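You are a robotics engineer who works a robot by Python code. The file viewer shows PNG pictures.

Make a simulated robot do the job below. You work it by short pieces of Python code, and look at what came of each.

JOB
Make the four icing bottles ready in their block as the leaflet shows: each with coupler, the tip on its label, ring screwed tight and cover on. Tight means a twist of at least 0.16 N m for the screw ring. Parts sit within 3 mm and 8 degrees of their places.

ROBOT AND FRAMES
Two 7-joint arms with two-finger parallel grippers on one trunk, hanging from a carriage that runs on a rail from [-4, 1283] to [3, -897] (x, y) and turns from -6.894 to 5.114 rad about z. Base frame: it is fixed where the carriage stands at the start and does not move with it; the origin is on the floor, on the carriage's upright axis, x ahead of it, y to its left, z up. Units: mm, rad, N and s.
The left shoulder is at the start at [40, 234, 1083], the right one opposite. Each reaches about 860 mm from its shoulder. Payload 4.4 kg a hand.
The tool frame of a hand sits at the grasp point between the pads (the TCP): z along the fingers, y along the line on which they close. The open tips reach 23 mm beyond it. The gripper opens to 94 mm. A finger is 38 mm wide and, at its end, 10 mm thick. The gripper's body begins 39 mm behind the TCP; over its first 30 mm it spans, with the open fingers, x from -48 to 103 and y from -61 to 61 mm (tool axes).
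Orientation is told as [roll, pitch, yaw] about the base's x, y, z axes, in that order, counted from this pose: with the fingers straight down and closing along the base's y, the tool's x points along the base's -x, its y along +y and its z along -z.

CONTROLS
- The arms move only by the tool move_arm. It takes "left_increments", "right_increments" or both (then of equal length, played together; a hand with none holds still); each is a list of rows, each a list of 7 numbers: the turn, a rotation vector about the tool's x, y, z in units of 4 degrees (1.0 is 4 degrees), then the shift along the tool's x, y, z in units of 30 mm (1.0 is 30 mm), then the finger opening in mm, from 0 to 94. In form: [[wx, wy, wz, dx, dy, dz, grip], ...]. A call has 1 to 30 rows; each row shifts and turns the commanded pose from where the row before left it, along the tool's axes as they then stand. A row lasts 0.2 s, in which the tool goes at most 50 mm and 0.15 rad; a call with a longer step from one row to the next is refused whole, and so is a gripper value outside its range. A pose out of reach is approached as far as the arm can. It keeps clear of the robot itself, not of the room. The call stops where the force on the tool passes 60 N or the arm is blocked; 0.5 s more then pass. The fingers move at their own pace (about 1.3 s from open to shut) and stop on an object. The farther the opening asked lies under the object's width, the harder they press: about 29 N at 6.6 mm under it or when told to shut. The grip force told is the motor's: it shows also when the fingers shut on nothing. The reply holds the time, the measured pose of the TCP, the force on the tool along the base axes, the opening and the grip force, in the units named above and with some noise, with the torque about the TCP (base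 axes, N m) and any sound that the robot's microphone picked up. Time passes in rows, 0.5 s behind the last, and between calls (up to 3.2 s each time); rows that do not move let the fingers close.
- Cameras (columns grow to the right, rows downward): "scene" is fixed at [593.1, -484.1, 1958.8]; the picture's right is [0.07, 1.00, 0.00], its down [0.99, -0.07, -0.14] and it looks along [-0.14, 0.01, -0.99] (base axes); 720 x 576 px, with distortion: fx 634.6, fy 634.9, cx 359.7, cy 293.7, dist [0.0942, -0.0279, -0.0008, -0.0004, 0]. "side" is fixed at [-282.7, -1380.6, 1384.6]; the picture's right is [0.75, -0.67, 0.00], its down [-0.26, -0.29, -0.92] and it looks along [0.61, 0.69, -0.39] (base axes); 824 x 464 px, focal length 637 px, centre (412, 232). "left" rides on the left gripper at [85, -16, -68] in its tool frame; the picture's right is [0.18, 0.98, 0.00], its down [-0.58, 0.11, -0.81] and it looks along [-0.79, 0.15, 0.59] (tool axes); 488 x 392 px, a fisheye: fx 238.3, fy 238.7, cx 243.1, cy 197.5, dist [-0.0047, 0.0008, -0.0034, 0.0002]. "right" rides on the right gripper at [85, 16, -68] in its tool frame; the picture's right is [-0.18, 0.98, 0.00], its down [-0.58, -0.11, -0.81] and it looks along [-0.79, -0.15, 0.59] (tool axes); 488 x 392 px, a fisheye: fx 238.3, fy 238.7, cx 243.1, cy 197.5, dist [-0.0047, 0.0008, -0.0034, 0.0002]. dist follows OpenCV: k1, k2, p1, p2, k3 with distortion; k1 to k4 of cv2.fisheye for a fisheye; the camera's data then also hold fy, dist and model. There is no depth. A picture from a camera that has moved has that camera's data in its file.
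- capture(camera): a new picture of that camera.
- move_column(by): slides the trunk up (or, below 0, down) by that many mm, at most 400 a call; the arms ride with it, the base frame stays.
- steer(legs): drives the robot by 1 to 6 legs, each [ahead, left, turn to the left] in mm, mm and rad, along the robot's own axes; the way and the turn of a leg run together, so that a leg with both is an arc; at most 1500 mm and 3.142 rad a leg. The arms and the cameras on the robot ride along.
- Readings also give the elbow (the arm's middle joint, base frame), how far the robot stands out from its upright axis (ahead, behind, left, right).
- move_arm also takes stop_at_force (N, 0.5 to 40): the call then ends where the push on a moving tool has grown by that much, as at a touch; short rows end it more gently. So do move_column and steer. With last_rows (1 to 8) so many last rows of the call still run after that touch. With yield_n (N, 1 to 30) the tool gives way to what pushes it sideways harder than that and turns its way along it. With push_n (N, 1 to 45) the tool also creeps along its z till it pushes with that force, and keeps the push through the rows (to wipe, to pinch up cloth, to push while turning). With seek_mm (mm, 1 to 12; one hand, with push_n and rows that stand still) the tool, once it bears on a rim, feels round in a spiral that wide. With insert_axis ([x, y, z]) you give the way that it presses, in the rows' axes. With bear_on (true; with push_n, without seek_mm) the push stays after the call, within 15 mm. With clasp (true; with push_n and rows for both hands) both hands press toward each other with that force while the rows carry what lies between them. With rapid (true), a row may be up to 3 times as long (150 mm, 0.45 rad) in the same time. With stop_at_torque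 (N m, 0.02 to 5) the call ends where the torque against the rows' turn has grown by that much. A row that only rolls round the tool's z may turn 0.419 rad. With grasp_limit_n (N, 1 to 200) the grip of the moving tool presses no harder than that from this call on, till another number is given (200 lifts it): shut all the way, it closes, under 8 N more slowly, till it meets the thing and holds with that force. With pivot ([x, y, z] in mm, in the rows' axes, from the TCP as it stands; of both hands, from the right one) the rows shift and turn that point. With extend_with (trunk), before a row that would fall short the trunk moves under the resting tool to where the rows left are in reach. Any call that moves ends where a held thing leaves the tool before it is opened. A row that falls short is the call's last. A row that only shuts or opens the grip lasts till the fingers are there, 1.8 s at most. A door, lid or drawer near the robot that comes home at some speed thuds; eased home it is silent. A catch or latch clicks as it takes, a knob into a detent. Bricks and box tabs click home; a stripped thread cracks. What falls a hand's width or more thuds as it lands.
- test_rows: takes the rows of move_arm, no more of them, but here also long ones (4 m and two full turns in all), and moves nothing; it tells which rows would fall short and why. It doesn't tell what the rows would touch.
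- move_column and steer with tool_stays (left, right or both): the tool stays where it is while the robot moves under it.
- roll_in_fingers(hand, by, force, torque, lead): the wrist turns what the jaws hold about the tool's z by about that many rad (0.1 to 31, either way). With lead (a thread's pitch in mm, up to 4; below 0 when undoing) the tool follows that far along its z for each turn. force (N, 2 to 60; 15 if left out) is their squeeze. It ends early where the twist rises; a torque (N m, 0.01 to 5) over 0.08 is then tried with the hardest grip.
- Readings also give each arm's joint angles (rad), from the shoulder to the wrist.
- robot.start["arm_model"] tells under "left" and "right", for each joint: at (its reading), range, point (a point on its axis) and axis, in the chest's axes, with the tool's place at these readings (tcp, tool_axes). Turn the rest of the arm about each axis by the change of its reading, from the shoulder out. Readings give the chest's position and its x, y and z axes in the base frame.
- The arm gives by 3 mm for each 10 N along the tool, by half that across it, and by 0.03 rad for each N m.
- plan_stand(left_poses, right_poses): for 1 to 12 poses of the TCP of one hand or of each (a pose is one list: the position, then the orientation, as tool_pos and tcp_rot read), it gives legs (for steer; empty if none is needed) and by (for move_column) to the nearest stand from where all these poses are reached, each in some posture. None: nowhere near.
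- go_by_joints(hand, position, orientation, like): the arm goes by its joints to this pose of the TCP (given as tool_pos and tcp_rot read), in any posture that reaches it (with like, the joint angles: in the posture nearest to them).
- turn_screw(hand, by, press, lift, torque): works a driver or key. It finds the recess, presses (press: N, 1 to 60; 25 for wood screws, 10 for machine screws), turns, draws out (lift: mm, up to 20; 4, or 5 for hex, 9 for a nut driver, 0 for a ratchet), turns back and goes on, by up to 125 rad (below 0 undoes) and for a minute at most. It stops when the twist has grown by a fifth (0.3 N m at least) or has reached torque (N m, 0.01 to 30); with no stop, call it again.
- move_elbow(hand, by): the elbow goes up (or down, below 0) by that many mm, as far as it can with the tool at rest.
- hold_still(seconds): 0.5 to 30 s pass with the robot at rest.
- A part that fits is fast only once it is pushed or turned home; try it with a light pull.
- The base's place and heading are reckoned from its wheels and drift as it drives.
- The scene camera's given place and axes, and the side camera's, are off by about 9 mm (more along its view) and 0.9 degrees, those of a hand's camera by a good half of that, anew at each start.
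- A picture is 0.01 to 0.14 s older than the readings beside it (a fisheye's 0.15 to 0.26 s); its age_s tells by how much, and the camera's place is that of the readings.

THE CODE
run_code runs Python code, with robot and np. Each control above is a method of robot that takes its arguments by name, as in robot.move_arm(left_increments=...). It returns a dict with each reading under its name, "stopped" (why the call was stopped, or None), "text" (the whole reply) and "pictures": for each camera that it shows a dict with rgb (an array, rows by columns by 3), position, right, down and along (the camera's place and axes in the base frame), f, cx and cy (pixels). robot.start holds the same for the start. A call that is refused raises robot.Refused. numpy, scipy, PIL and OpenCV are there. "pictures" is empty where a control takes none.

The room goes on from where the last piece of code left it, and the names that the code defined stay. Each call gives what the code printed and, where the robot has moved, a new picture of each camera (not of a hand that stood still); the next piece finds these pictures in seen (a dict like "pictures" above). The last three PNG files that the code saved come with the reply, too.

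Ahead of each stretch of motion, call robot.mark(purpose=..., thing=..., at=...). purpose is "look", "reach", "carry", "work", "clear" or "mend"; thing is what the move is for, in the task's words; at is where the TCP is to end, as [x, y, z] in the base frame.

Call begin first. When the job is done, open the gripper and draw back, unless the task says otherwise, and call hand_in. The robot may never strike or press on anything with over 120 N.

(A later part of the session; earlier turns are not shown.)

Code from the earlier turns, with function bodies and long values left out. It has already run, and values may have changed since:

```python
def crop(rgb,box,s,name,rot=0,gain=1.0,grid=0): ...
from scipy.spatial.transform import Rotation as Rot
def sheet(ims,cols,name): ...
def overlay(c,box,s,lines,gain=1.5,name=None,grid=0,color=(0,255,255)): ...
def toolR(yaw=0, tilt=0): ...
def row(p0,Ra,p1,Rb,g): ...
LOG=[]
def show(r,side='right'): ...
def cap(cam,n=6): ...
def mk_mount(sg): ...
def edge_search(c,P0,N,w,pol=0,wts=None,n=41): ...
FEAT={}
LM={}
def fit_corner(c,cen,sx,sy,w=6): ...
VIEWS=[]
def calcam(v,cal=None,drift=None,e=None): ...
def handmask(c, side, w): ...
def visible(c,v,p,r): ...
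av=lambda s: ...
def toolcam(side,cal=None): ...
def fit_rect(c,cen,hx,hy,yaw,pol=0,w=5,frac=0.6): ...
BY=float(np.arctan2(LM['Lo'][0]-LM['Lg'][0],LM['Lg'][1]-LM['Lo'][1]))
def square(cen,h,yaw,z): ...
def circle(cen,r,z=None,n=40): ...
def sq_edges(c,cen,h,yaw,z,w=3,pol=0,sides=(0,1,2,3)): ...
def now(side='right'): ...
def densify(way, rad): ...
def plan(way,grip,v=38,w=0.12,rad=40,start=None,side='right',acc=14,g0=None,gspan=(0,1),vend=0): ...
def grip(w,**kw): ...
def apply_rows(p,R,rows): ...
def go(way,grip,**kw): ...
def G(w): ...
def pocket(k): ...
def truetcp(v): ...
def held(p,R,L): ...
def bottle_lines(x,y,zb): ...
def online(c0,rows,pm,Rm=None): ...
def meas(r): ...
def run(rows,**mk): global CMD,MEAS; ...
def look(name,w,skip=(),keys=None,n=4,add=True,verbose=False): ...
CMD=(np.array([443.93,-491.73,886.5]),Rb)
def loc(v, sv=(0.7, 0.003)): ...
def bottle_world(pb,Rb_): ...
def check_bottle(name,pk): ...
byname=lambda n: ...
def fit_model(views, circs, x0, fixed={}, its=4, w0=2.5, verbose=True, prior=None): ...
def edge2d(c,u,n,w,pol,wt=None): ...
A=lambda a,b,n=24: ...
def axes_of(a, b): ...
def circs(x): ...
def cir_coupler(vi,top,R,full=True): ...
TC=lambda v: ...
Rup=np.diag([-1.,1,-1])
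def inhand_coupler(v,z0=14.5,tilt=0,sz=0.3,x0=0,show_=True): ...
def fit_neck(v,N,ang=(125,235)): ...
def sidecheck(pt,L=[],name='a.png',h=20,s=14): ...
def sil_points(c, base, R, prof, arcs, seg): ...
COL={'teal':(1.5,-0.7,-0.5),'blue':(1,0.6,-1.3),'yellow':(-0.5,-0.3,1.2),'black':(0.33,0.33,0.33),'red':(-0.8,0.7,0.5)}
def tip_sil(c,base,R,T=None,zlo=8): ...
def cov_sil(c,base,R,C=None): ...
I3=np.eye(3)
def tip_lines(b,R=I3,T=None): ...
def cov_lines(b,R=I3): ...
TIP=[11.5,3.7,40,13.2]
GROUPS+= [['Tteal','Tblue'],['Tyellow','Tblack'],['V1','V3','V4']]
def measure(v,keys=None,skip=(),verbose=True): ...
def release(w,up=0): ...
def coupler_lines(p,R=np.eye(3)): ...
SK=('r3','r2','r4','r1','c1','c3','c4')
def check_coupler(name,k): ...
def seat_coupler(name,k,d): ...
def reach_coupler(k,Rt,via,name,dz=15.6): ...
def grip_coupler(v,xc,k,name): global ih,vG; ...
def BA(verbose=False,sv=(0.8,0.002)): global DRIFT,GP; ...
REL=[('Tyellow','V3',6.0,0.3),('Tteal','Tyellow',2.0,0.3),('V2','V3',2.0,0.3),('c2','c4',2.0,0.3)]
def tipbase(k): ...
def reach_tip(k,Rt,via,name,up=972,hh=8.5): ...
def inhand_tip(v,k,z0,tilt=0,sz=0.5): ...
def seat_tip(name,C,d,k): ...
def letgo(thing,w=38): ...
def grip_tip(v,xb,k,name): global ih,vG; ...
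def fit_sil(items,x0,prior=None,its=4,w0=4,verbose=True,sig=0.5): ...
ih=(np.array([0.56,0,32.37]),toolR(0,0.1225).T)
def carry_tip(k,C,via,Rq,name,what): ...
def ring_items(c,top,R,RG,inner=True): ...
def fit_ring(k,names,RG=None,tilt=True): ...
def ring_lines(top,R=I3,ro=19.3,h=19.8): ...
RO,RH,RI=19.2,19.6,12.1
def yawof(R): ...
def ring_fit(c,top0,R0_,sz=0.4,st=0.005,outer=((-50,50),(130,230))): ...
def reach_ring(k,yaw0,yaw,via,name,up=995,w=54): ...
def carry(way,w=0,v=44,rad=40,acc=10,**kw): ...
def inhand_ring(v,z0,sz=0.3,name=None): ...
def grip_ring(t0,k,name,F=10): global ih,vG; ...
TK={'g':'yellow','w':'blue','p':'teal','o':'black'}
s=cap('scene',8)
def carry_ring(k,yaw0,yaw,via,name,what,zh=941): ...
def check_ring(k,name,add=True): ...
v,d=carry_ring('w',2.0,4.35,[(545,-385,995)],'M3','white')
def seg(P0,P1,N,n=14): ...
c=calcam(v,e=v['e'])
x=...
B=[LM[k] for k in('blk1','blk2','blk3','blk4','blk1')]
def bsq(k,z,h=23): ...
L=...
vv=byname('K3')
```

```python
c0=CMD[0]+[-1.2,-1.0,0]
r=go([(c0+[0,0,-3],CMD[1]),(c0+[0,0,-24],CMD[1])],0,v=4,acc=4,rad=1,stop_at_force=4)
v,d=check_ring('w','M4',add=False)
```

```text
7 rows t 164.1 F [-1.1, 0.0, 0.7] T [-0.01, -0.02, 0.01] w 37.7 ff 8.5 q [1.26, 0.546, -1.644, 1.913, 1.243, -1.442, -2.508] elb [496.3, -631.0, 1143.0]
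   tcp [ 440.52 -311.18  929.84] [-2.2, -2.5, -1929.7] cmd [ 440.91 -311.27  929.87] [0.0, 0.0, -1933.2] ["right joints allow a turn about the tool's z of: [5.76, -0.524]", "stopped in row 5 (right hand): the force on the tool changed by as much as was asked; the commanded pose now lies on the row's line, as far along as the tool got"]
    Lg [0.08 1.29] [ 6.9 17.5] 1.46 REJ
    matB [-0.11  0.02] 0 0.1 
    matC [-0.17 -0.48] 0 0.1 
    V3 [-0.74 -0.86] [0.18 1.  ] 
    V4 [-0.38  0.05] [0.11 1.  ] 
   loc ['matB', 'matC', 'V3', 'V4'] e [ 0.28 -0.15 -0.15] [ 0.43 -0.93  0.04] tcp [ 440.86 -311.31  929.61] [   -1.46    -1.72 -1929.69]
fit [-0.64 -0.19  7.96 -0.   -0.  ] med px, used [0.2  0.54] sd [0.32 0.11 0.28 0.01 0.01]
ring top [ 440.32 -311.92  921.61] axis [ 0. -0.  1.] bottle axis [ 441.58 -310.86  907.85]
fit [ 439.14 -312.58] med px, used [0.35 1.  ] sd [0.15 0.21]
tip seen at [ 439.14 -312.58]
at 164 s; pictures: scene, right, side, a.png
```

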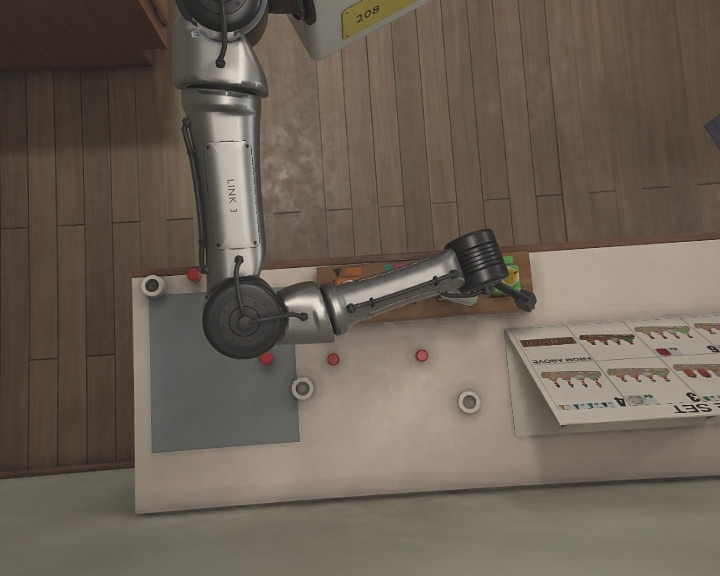

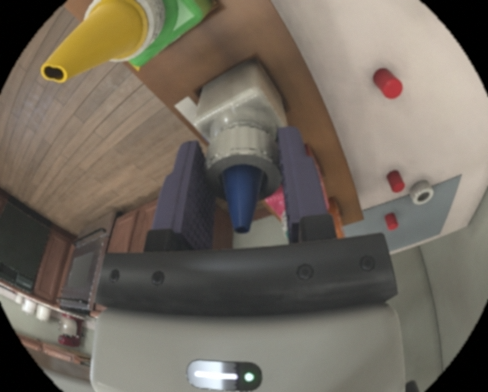

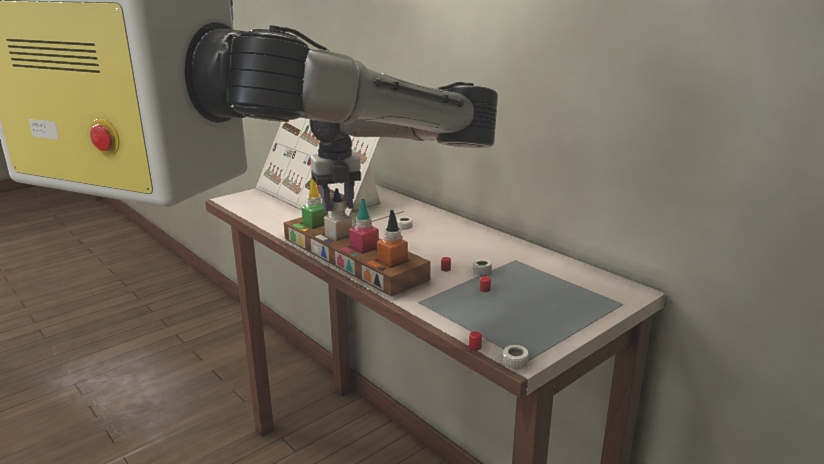

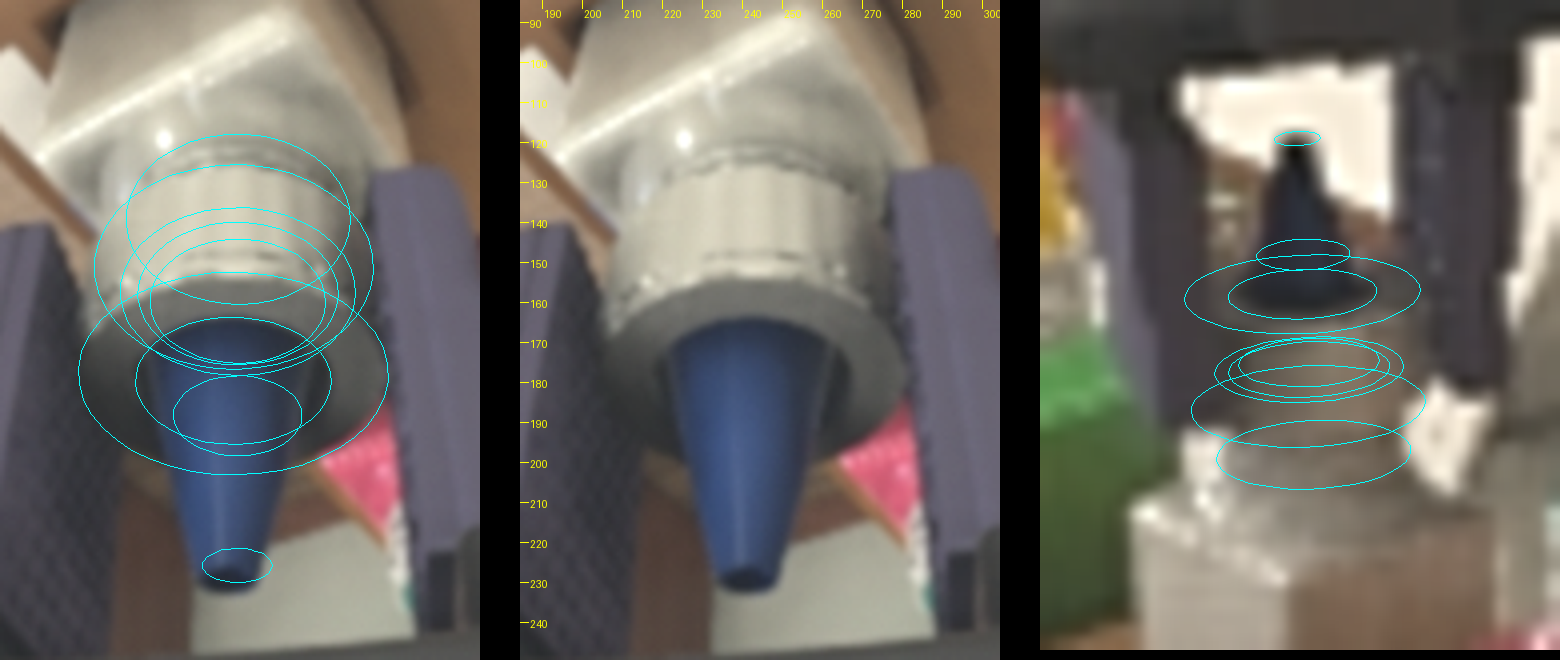

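```python
def rollrows(total,step,g=0,ramp=True):
    n=int(np.ceil(abs(total)/step)); k=np.ones(n+ (1 if ramp and n>2 else 0))
    if ramp and n>2: k[0]=0.5; k[-1]=0.5
    k*=total/k.sum()
    return [[0,0,float(a/np.radians(4)),0,0,0,g] for a in k]
robot.mark(purpose='work',thing='screw the ring onto the white bottle',at=[441,-311,920])
q7=LOG[-1]['right_joint angles'][6]
r=run(rollrows(2.4,0.25),push_n=4,stop_at_torque=0.12)
print('turned',r['right_joint angles'][6]-q7)
v,d=check_ring('w','M5',add=True)
```

```text
11 rows t 166.7 F [-0.3, 1.3, 2.4] T [0.08, 0.02, 0.06] w 37.7 ff 8.5 q [1.005, 0.529, -1.33, 1.913, 1.094, -1.665, -0.202] elb [473.2, -635.7, 1073.0]
   tcp [ 440.26 -311.09  928.78] [-0.5, -5.2, 1950.2] cmd [ 440.26 -311.09  928.78] [0.0, 0.0, 1950.0] ["right joints allow a turn about the tool's z of: [3.491, -2.967]"]
turned 2.306
   loc [] e [0. 0. 0.] [0. 0. 0.] tcp [ 440.26 -311.09  928.78] [  -0.53   -5.19 1950.22]
fit [-0.44 -0.26  7.65 -0.   -0.02] med px, used [0.31 0.62] sd [0.31 0.1  0.27 0.01 0.01]
ring top [ 440.24 -310.25  920.78] axis [ 0. -0.  1.] bottle axis [ 441.58 -310.86  907.85]
fit [ 439.23 -309.93] med px, used [0.3 1. ] sd [0.09 0.24]
tip seen at [ 439.23 -309.93]
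at 167 s; pictures: scene, right, side, a.png
```

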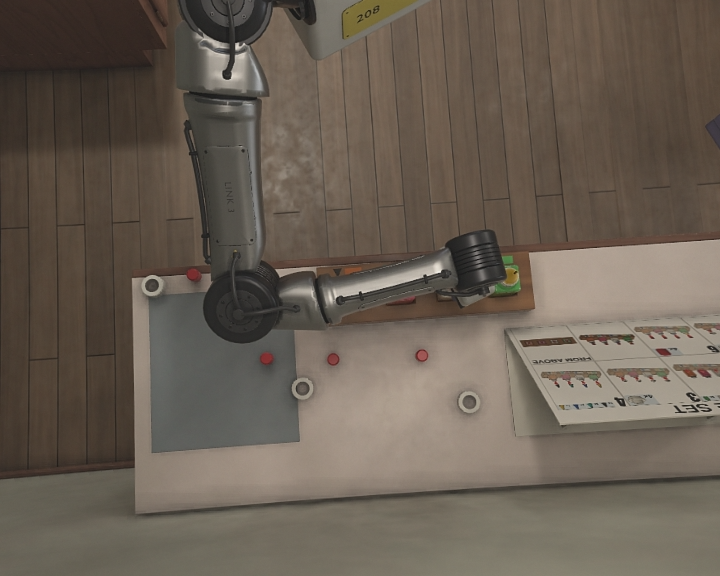

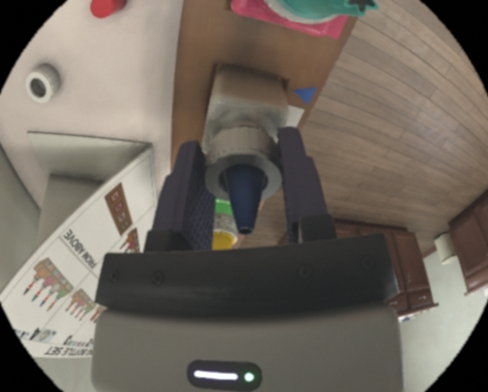

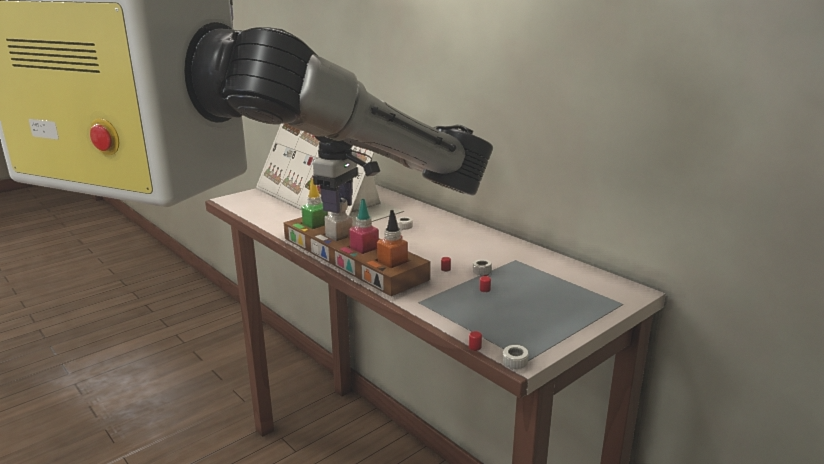

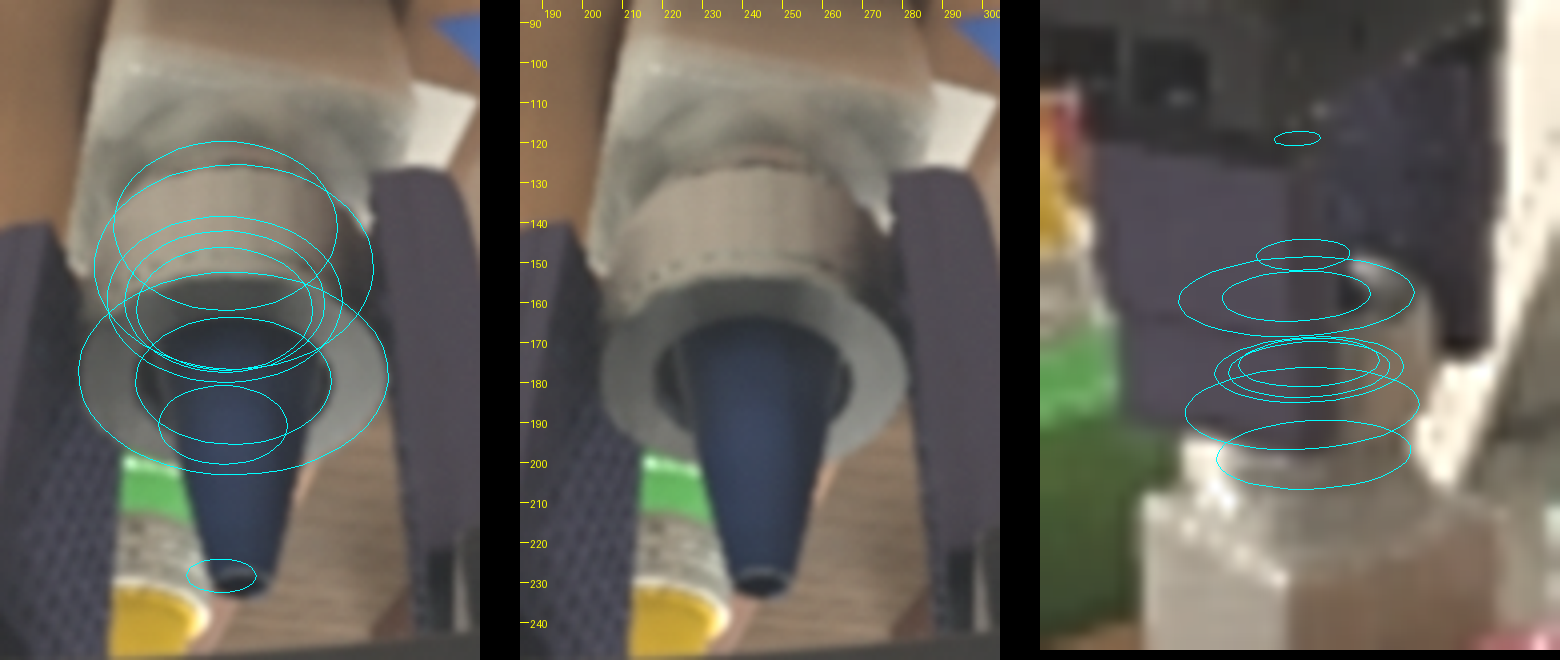

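```python
def tiptop(v,k):
    # height of the cone's top in the tool frame, from its far edge in the picture (assumes it is on the ring's axis)
    tc=TC(v); tc['mask']=None; r0,r1,h,rf=TIP; rr=lambda z:r0+(r1-r0)*z/h
    x=fit_sil(lambda x:[(tc,sil_points(tc,np.array([x[0],x[1],x[2]]),Rup,None,[(r1,h,140,220,7)],[((rr(22),22),(rr(37),37),8)]),1,COL[TK[k]])],[ih[0][0],ih[0][1],MEAS[0][2]-907.8],prior=lambda x:(x[0]-ih[0][0])/0.3,w0=5,verbose=False)
    return x
print(tiptop(v,'w'))
q7=LOG[-1]['right_joint angles'][6]
r=run(rollrows(3.1,0.3),push_n=4,stop_at_torque=0.12)
print('turned',r['right_joint angles'][6]-q7)
v,d=check_ring('w','M6',add=True); print(tiptop(v,'w'))
```

```text
[-0.73  0.64 20.52]
12 rows t 169.4 F [-0.3, -0.3, 2.5] T [0.0, -0.02, 0.03] w 37.7 ff 8.5 q [0.609, 0.332, -0.813, 1.911, 0.735, -2.033, 2.606] elb [383.0, -609.1, 966.4]
   tcp [ 440.37 -312.26  926.84] [0.9, 0.7, -1150.9] cmd [ 440.37 -312.26  926.84] [0.0, 0.0, -1150.0] ["right joints allow a turn about the tool's z of: [0.349, -5.934]"]
turned 2.808
    Lw [-0.62  0.97] [ 7.2 15.2] 0.28 
    V4 [-3.33 -5.65] [0.22 1.  ] 
   loc ['Lw', 'V4'] e [-1.37 -0.03  0.43] [ 0.45  3.81 36.63] tcp [ 441.9  -311.45  927.14] [   -2.37     2.71 -1114.23]
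fit [-0.7  -0.43  7.61  0.   -0.03] med px, used [0.26 0.6 ] sd [0.33 0.11 0.27 0.01 0.01]
ring top [ 441.95 -312.23  919.13] axis [ 0. -0.  1.] bottle axis [ 441.58 -310.86  907.85]
fit [ 441.27 -313.44] med px, used [0.38 1.  ] sd [0.1  0.23]
tip seen at [ 441.27 -313.44]
[-0.73 -1.35 18.92]
at 169 s; pictures: scene, right, side, a.png
```

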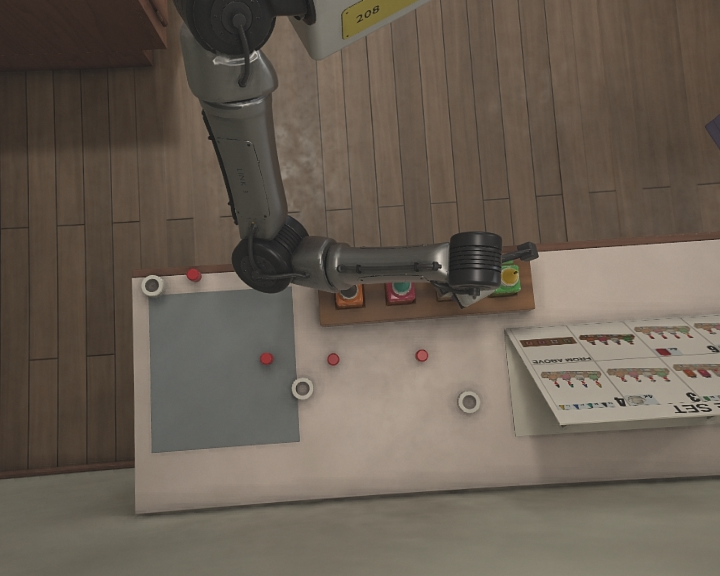

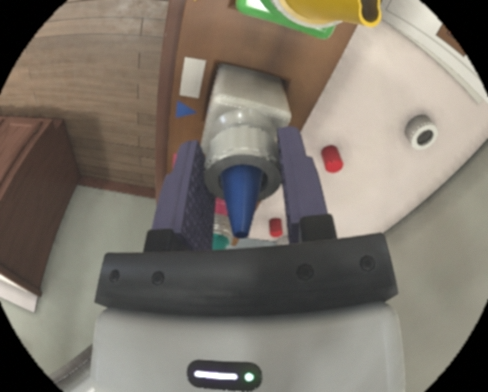

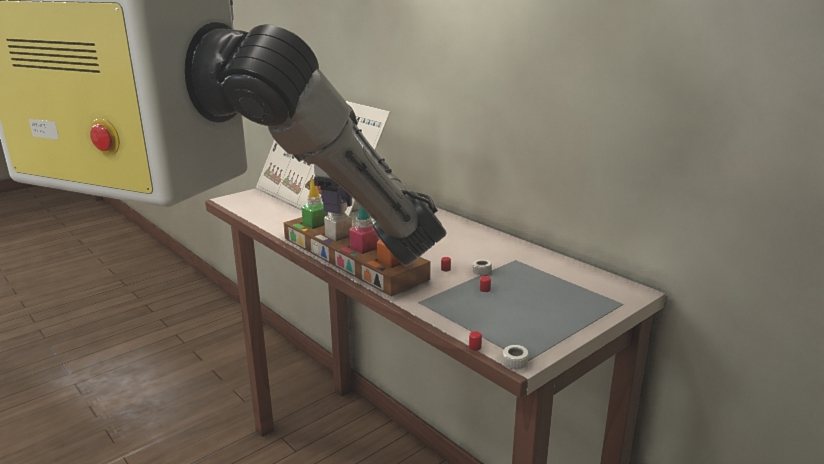

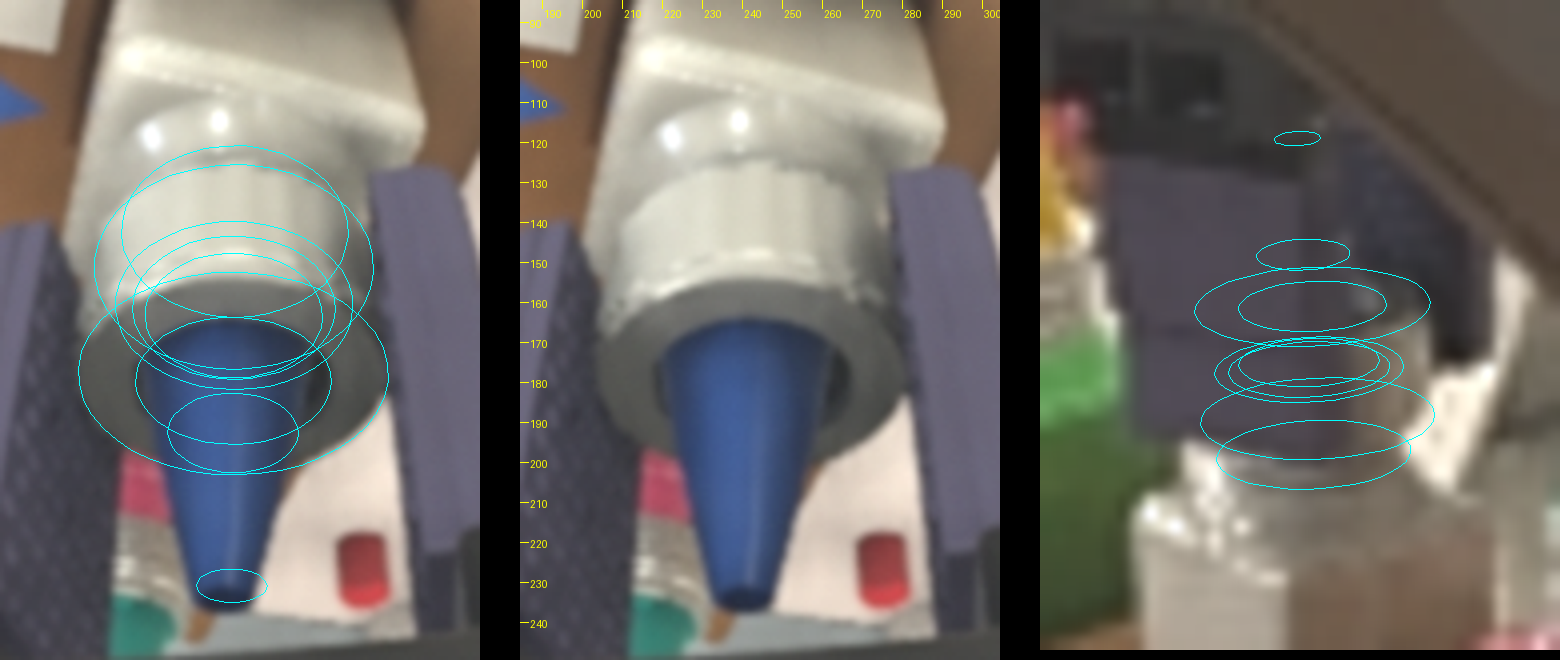

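```python
VIEWS[:]=[x for x in VIEWS if x['name'] not in('M5','M6')]
r=run([G(47)])
r=robot.move_elbow(hand='right',by=170); show(r)
rows=rollrows(-5.5,0.41,47); print(robot.test_rows(right_increments=rows)['text'])
```

```text
1 rows t 170.2 F [0.3, -0.4, 0.8] T [0.02, 0.02, -0.01] w 46.5 ff 0.1 q [0.627, 0.349, -0.841, 1.909, 0.759, -2.012, 2.628] elb [391.7, -611.7, 969.6]
   tcp [ 440.63 -312.27  924.92] [-0.0, -0.5, -1152.9] cmd [ 440.37 -312.26  926.84] [0.0, 0.0, -1150.0] ["right joints allow a turn about the tool's z of: [0.349, -5.934]"]
t 172.0 stop: None | pos [440.2, -311.0, 924.8] rot [0.002, 0.001, -1.153] F [-0.4, 0.1, 0.7] T [0.02, -0.04, -0.02] w 46.5 ff 0.1
   q [1.246, 0.545, -1.641, 1.906, 1.229, -1.442, 2.993] elbow [497.3, -629.9, 1140.5] chest [1.7, -421.1, 1248.4]
every row is in reach
at 172 s; pictures: scene, right, side
```

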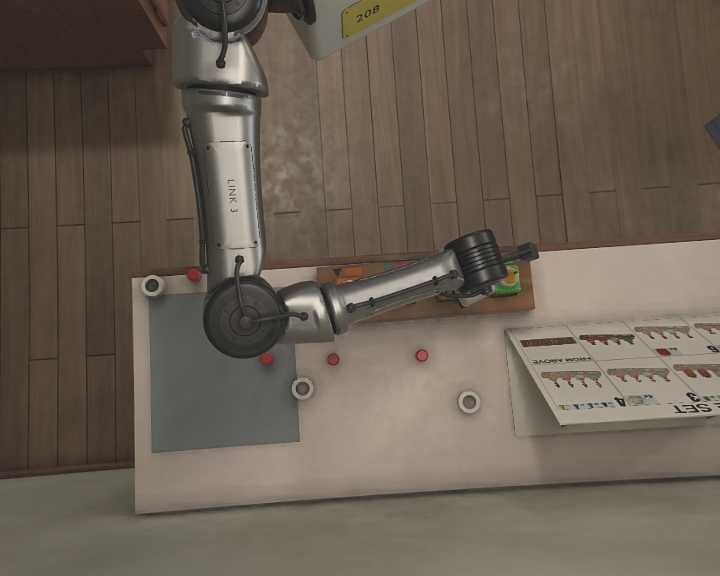

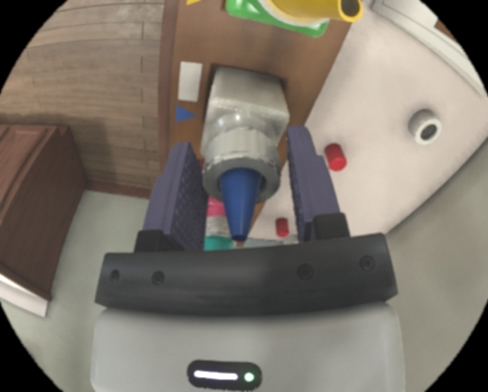

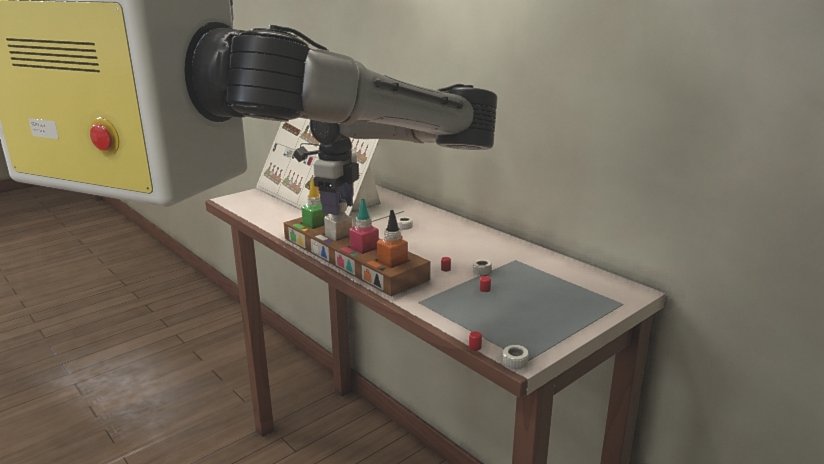

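```python
MEAS=meas(r); CMD=(np.array([440.35,-311.6,924.9]),toolR(-1.15))
r=run(rollrows(-5.6,0.41,47))
v=look('M7',47,skip=SK+('Sw',),add=False); t=inhand_ring(v,6,sz=1.0,name='a.png'); print(tiptop(v,'w'))
```

```text
15 rows t 175.4 F [0.8, 0.6, 0.1] T [-0.02, -0.02, 0.0] w 46.5 ff 0.0 q [1.613, 0.449, -2.096, 1.911, 1.426, -1.08, -2.517] elb [516.8, -588.3, 1244.9]
   tcp [ 440.84 -311.34  926.28] [-1.1, -0.8, -1830.4] cmd [ 440.35 -311.6   924.9 ] [0.0, 0.0, -1833.2] ["right joints allow a turn about the tool's z of: [5.585, -0.524]"]
fit [-0.38 -0.73  5.99  0.   -0.  ] med px, used [0.12 0.54] sd [0.56 0.13 0.5  0.01 0.01]
[-0.71 -1.39 17.29]
at 175 s; pictures: scene, right, side, a.png
```

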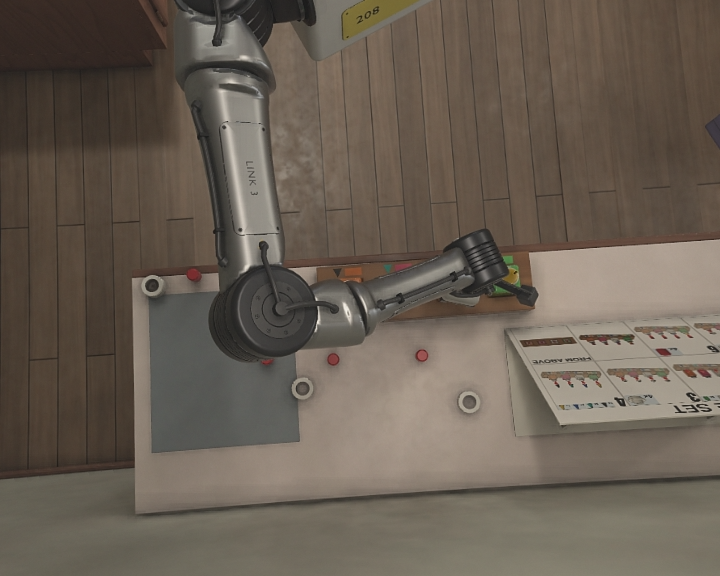

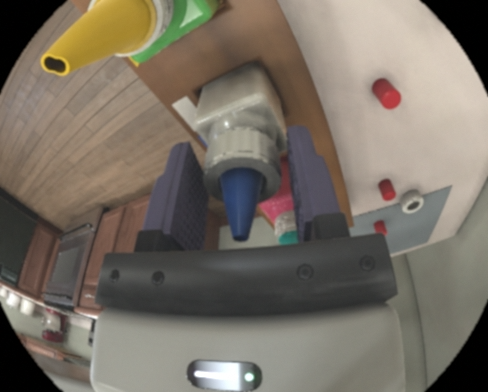

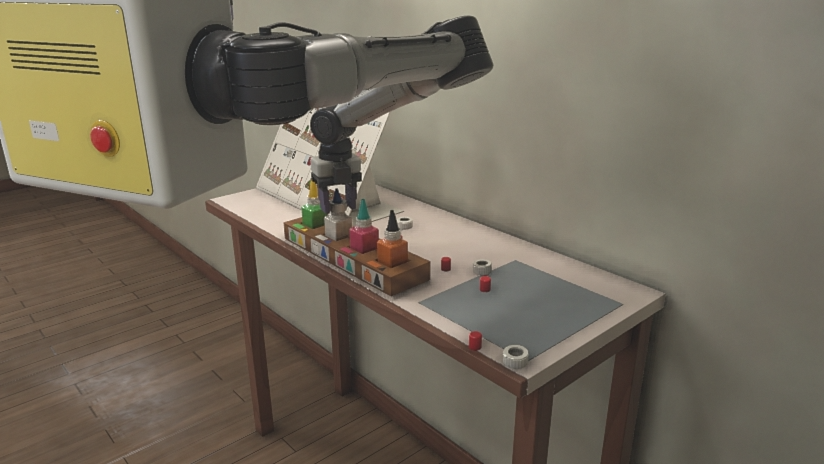

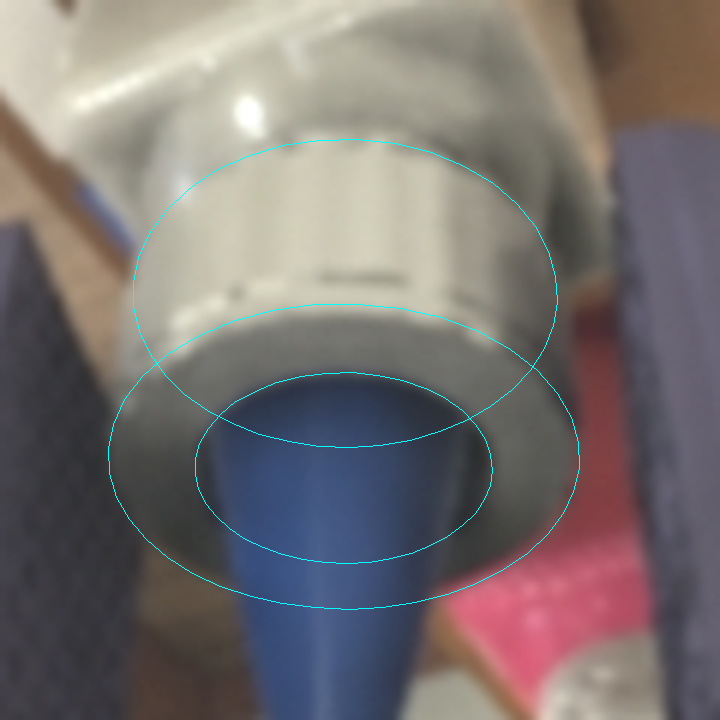

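```python
def screwrows(total,step,lead=3.0,g=0):
    rows=rollrows(total,step,g)
    for rw in rows: rw[5]=float(rw[2]*np.radians(4)/(2*np.pi)*lead/30)
    return rows
def yaw_now(): return yawof(MEAS[1])
r=run([row(*CMD,CMD[0]+CMD[1]@[0,-0.3,0],CMD[1],44),G(0)],grasp_limit_n=10)
z0=MEAS[0][2]
try:
    r=run(screwrows(5.5,0.34),stop_at_torque=0.1)
except robot.Refused as e:
    print('refused',e); r=run(rollrows(5.5,0.34),push_n=3,stop_at_torque=0.1)
v=look('M8',38,skip=SK+('Sw',),add=False); t=inhand_ring(v,6,sz=1.0,name='a.png'); print(tiptop(v,'w'),MEAS[0][2]-z0)
```

```text
2 rows t 176.6 F [0.7, -0.3, 0.2] T [0.01, 0.02, -0.01] w 38.5 ff 8.5 q [1.611, 0.449, -2.094, 1.913, 1.424, -1.082, -2.515] elb [513.5, -588.2, 1240.0]
   tcp [ 439.27 -311.39  925.47] [-1.3, -0.6, -1829.9] cmd [ 440.06 -311.52  924.9 ] [0.0, 0.0, -1833.2] ["right joints allow a turn about the tool's z of: [5.585, -0.524]"]
18 rows t 180.6 F [-0.4, -0.9, 2.8] T [0.04, 0.07, 0.05] w 38.5 ff 8.1 q [1.251, 0.545, -1.655, 1.902, 1.229, -1.426, 2.897] elb [497.6, -632.7, 1141.8]
   tcp [ 441.16 -311.61  923.58] [-1.7, 2.6, -1056.4] cmd [ 440.06 -311.52  922.27] [0.0, 0.0, -1050.0] ["right joints allow a turn about the tool's z of: [0.175, -5.934]"]
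fit [ 0.2  -0.34  5.52  0.    0.  ] med px, used [0.16 0.58] sd [0.56 0.15 0.49 0.01 0.01]
[-0.72 -1.2  14.89] -1.887266158031366
at 181 s; pictures: scene, right, side, a.png
```

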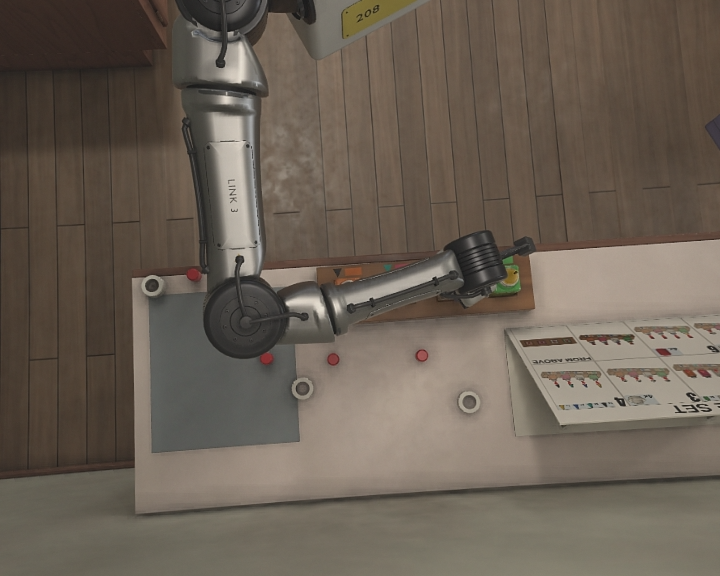

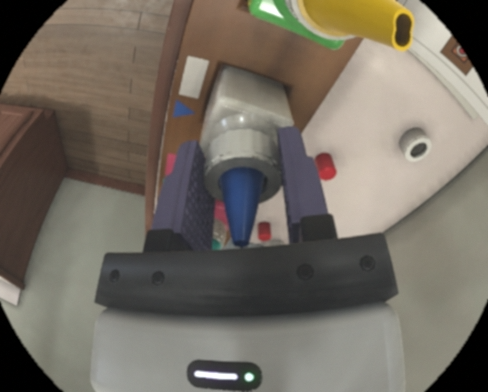

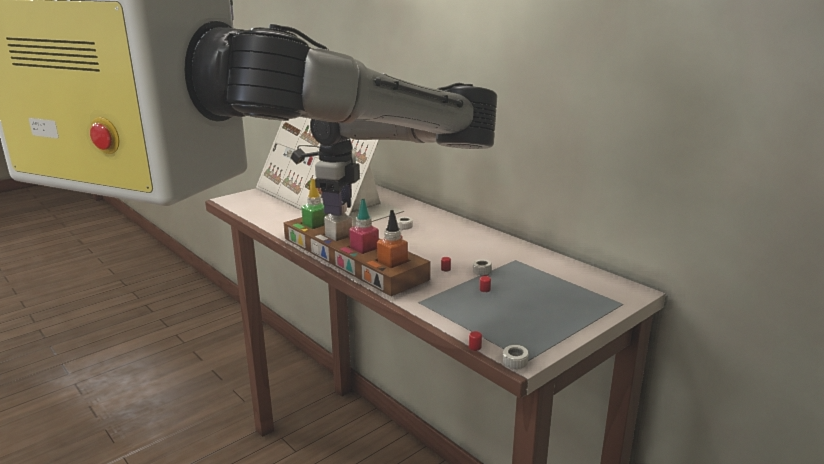

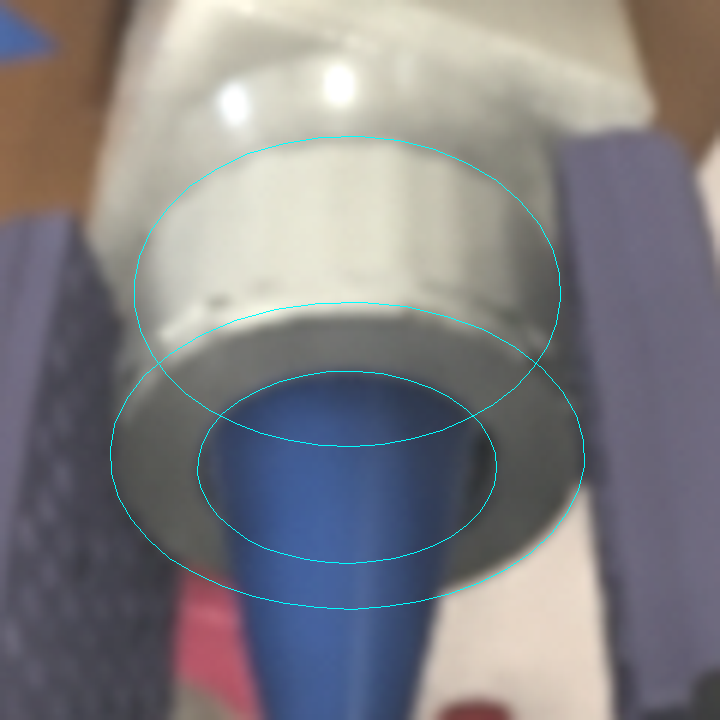

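```python
def regrip(back,dz=0):
    rows=rollrows(-back,0.41,47)
    for rw in rows: rw[5]=-dz/30/len(rows)
    return run([G(47)]+rows+[G(0)],grasp_limit_n=10)
def stroke(a,step=0.34,tq=0.1,name='Mx',k='w'):
    z0=MEAS[0][2]; y0=yawof(MEAS[1])
    r=run(screwrows(a,step),stop_at_torque=tq)
    turned=(y0-yawof(MEAS[1]))%(2*np.pi)
    v=look(name,38,skip=SK+('S'+k,),add=False); t=inhand_ring(v,6.5,sz=1.0,name='a.png'); tt=tiptop(v,k)
    print('turned',round(turned,2),'dz',round(MEAS[0][2]-z0,2),'ring top over tip base',round(tt[2]-t[0][2]-(t[0][0]-tt[0])*0.9,2),tt)
    return r
r=regrip(5.6,dz=0.8)
r=stroke(5.6,name='M9')
```

```text
17 rows t 186.1 F [0.2, -0.2, -0.1] T [0.0, 0.04, -0.04] w 38.4 ff 8.0 q [1.611, 0.445, -2.103, 1.908, 1.426, -1.075, -2.616] elb [514.3, -587.9, 1247.0]
   tcp [ 440.35 -311.65  924.04] [-2.2, -1.4, -1729.0] cmd [ 440.06 -311.52  923.07] [0.0, 0.0, -1733.2] ["right joints allow a turn about the tool's z of: [5.76, -0.349]"]
18 rows t 190.1 F [-1.2, 0.0, 2.7] T [0.01, 0.07, 0.02] w 38.4 ff 8.7 q [1.258, 0.545, -1.662, 1.902, 1.234, -1.424, 2.899] elb [498.1, -629.0, 1140.8]
   tcp [ 440.6  -310.81  920.74] [-2.8, 0.9, -1056.8] cmd [ 440.06 -311.52  920.4 ] [0.0, 0.0, -1050.0] ["right joints allow a turn about the tool's z of: [0.175, -5.934]"]
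fit [-0.56 -0.18  6.98 -0.    0.  ] med px, used [0.2  0.52] sd [0.67 0.15 0.6  0.01 0.01]
turned 5.61 dz -3.3 ring top over tip base 7.14 [-0.65 -1.23 14.19]
at 190 s; pictures: scene, side, a.png
```

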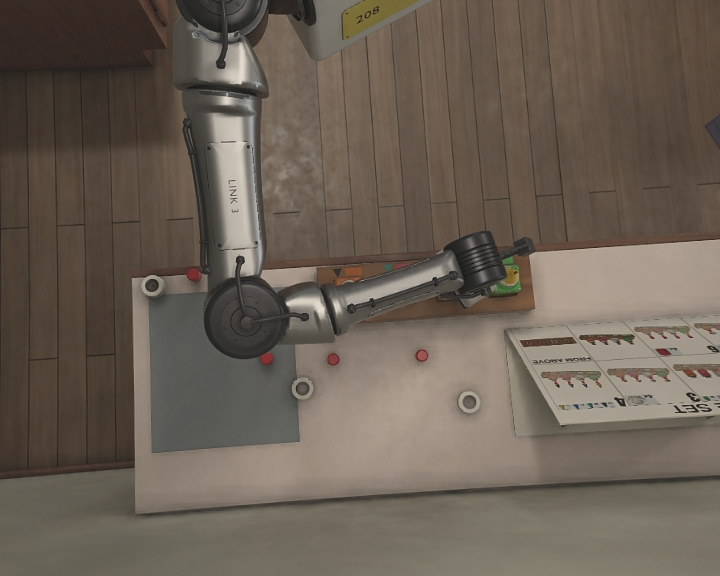

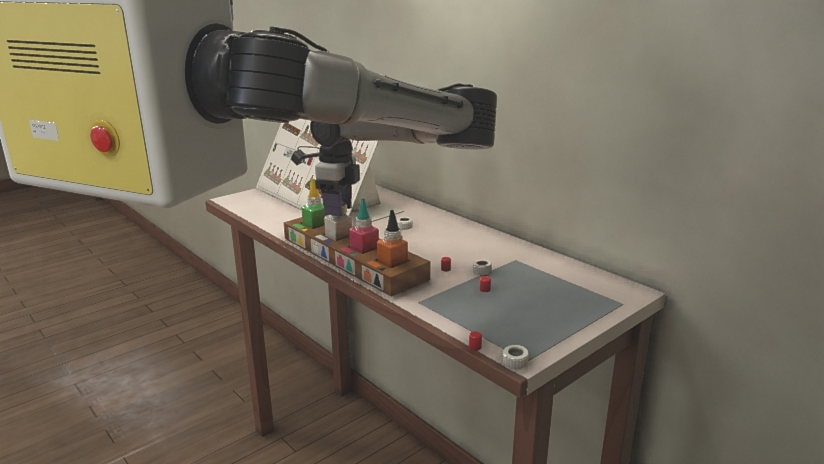

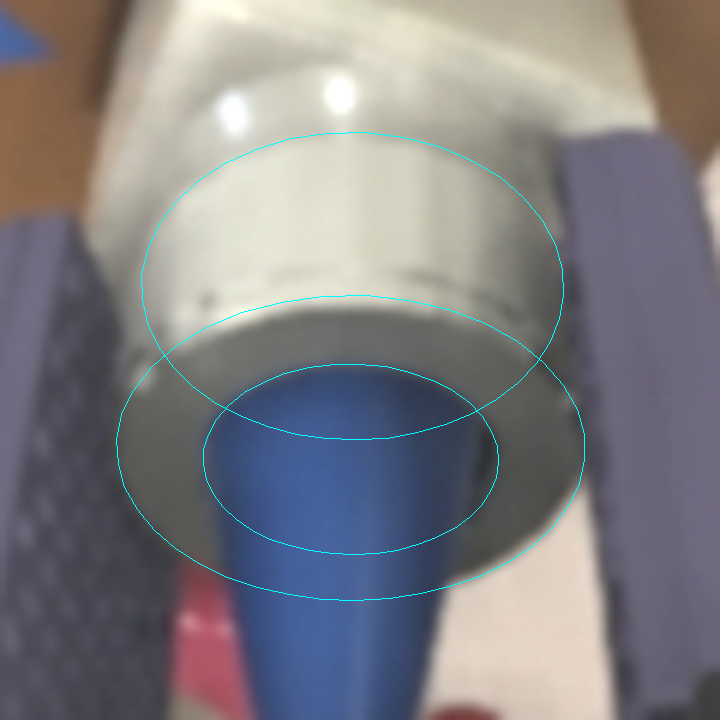

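```python
r=regrip(5.6,dz=0.3)
r=stroke(5.6,step=0.24,name='M10')
```

```text
17 rows t 195.5 F [0.6, 0.6, 0.2] T [0.0, -0.01, -0.01] w 38.5 ff 8.4 q [1.618, 0.438, -2.121, 1.904, 1.428, -1.058, -2.615] elb [514.0, -584.7, 1245.9]
   tcp [ 440.61 -311.9   920.98] [-0.3, 0.3, -1728.7] cmd [ 440.06 -311.52  920.7 ] [0.0, 0.0, -1733.2] ["right joints allow a turn about the tool's z of: [5.76, -0.349]"]
25 rows t 199.3 F [0.0, 0.2, 0.2] T [-0.03, 0.05, -0.07] w 38.5 ff 8.8 q [1.424, 0.51, -1.874, 1.899, 1.319, -1.264, 0.723] elb [508.8, -613.0, 1187.8]
   tcp [ 441.15 -311.01  919.58] [-0.0, 1.4, 1170.1] cmd [ 440.06 -311.52  919.09] [0.0, 0.0, 1172.5] ["right joints allow a turn about the tool's z of: [2.618, -3.665]", 'stopped in row 16 (right hand): the torque grew by the amount asked; the commanded pose is now the measured one']
fit [ 0.3  -0.27  5.59  0.01 -0.02] med px, used [0.16 0.34] sd [0.79 0.25 0.68 0.01 0.01]
turned 3.38 dz -1.4 ring top over tip base 4.23 [-0.75  0.01 10.77]
at 199 s; pictures: scene, right, side, a.png
```

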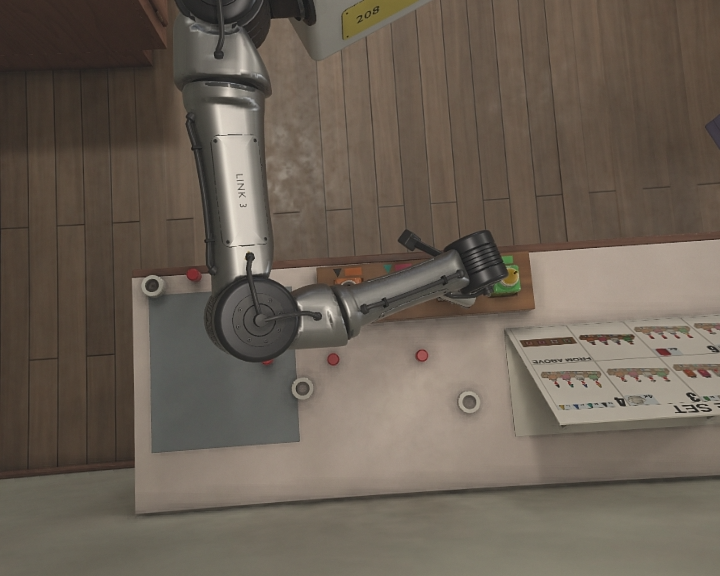

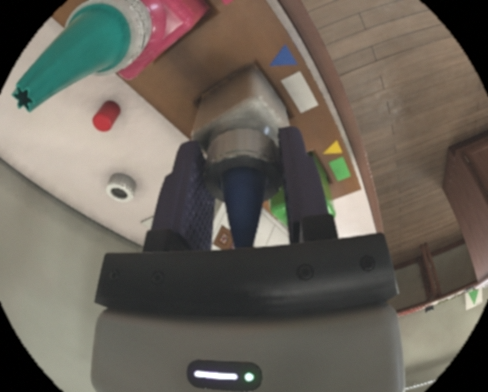

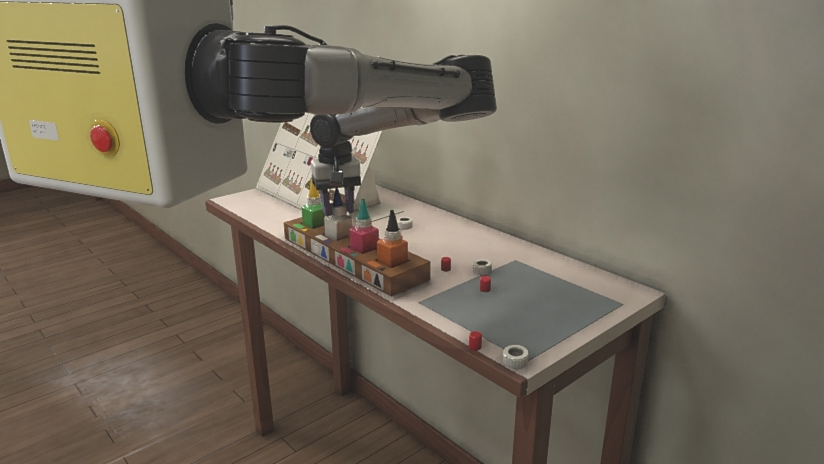

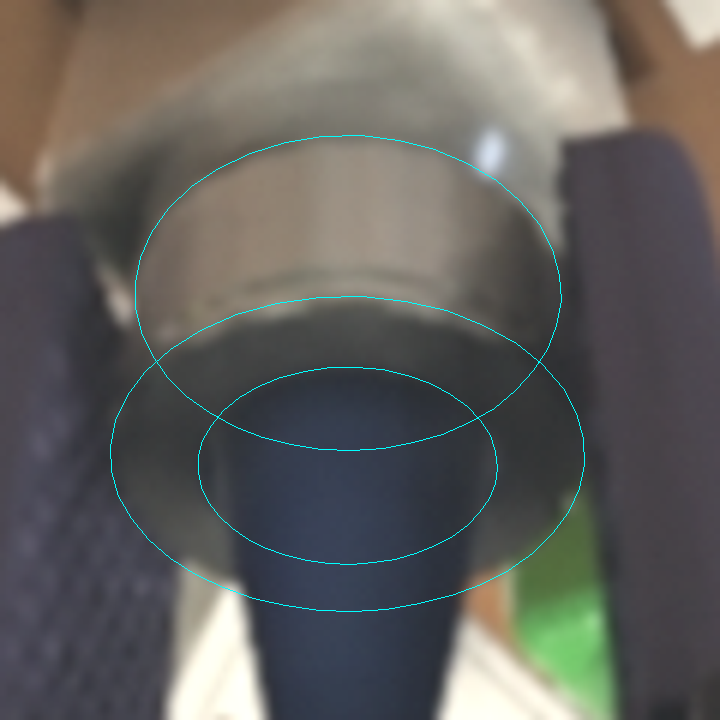

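```python
CMD=(MEAS[0].copy(),toolR(yawof(MEAS[1])))
def tq_step(a):
    r=robot.move_arm(right_increments=[[0,0,float(a/2/np.radians(4)),0,0,0,0]]*2+[G(0)]*2); LOG.append(r)
    global CMD,MEAS
    CMD=(CMD[0],CMD[1]@Rot.from_rotvec([0,0,a]).as_matrix()); MEAS=meas(r)
    extra=[l for l in r['text'].split('\n') if not l.startswith(('left','right','clock','trunk','robot x','stands','chest'))]
    print('yaw',round(yawof(MEAS[1]),3),'T',r['right_torque'],'F',r['right_force'],'ff',r['right_finger_force'],extra)
    return r['right_torque'][2]
for i in range(3):
    T_=tq_step(0.06)
    if T_>0.2: break
print(LOG[-1]['text'])
```

```text
yaw 1.117 T [-0.06, -0.02, -0.01] F [1.3, 0.4, 0.4] ff 8.4 []
yaw 1.062 T [0.02, 0.02, 0.13] F [-0.2, 0.5, 0.0] ff 8.3 []
yaw 0.997 T [-0.03, -0.02, 0.14] F [0.1, -0.4, 0.2] ff 8.7 []
clock: 201.9
left_tool_pos: [323.9, -20.2, 1280.3]
left_tcp_rot: [0.002, -0.001, 0.449]
left_force: [-0.6, 0.4, 0.5]
left_mean force: [-0.16, 0.23, 0.26]
left_torque: [0.0, 0.0, 0.0]
left_grip_width: 93.9
left_finger_force: 0.0
left_joint angles: [1.957, 0.824, -1.508, 1.868, 1.93, -1.819, 1.098]
left_elbow: [57.5, 144.8, 1353.1]
right_tool_pos: [441.0, -310.7, 919.2]
right_tcp_rot: [0.004, -0.003, 0.995]
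right_force: [0.1, -0.4, 0.2]
right_mean force: [0.48, 0.27, -0.22]
right_torque: [-0.03, -0.02, 0.14]
right_grip_width: 38.5
right_finger_force: 8.7
right_joint angles: [1.407, 0.517, -1.854, 1.899, 1.307, -1.276, 0.894]
right_elbow: [505.7, -616.1, 1181.2]
right joints allow a turn about the tool's z of: [2.443, -3.84]
trunk travel left (down, up): [-464.0, 306.0]
robot x, y, heading: [3.9, -420.7, 0.444]
stands out: [517.0, 94.0, 559.0, 464.0]
chest position: [2.4, -421.6, 1248.2]
chest axes: [[0.9017, 0.4323, 0.0001], [-0.4323, 0.9017, 0.0], [-0.0001, 0.0, 1.0]]
at 202 s; pictures: scene, right, side
```

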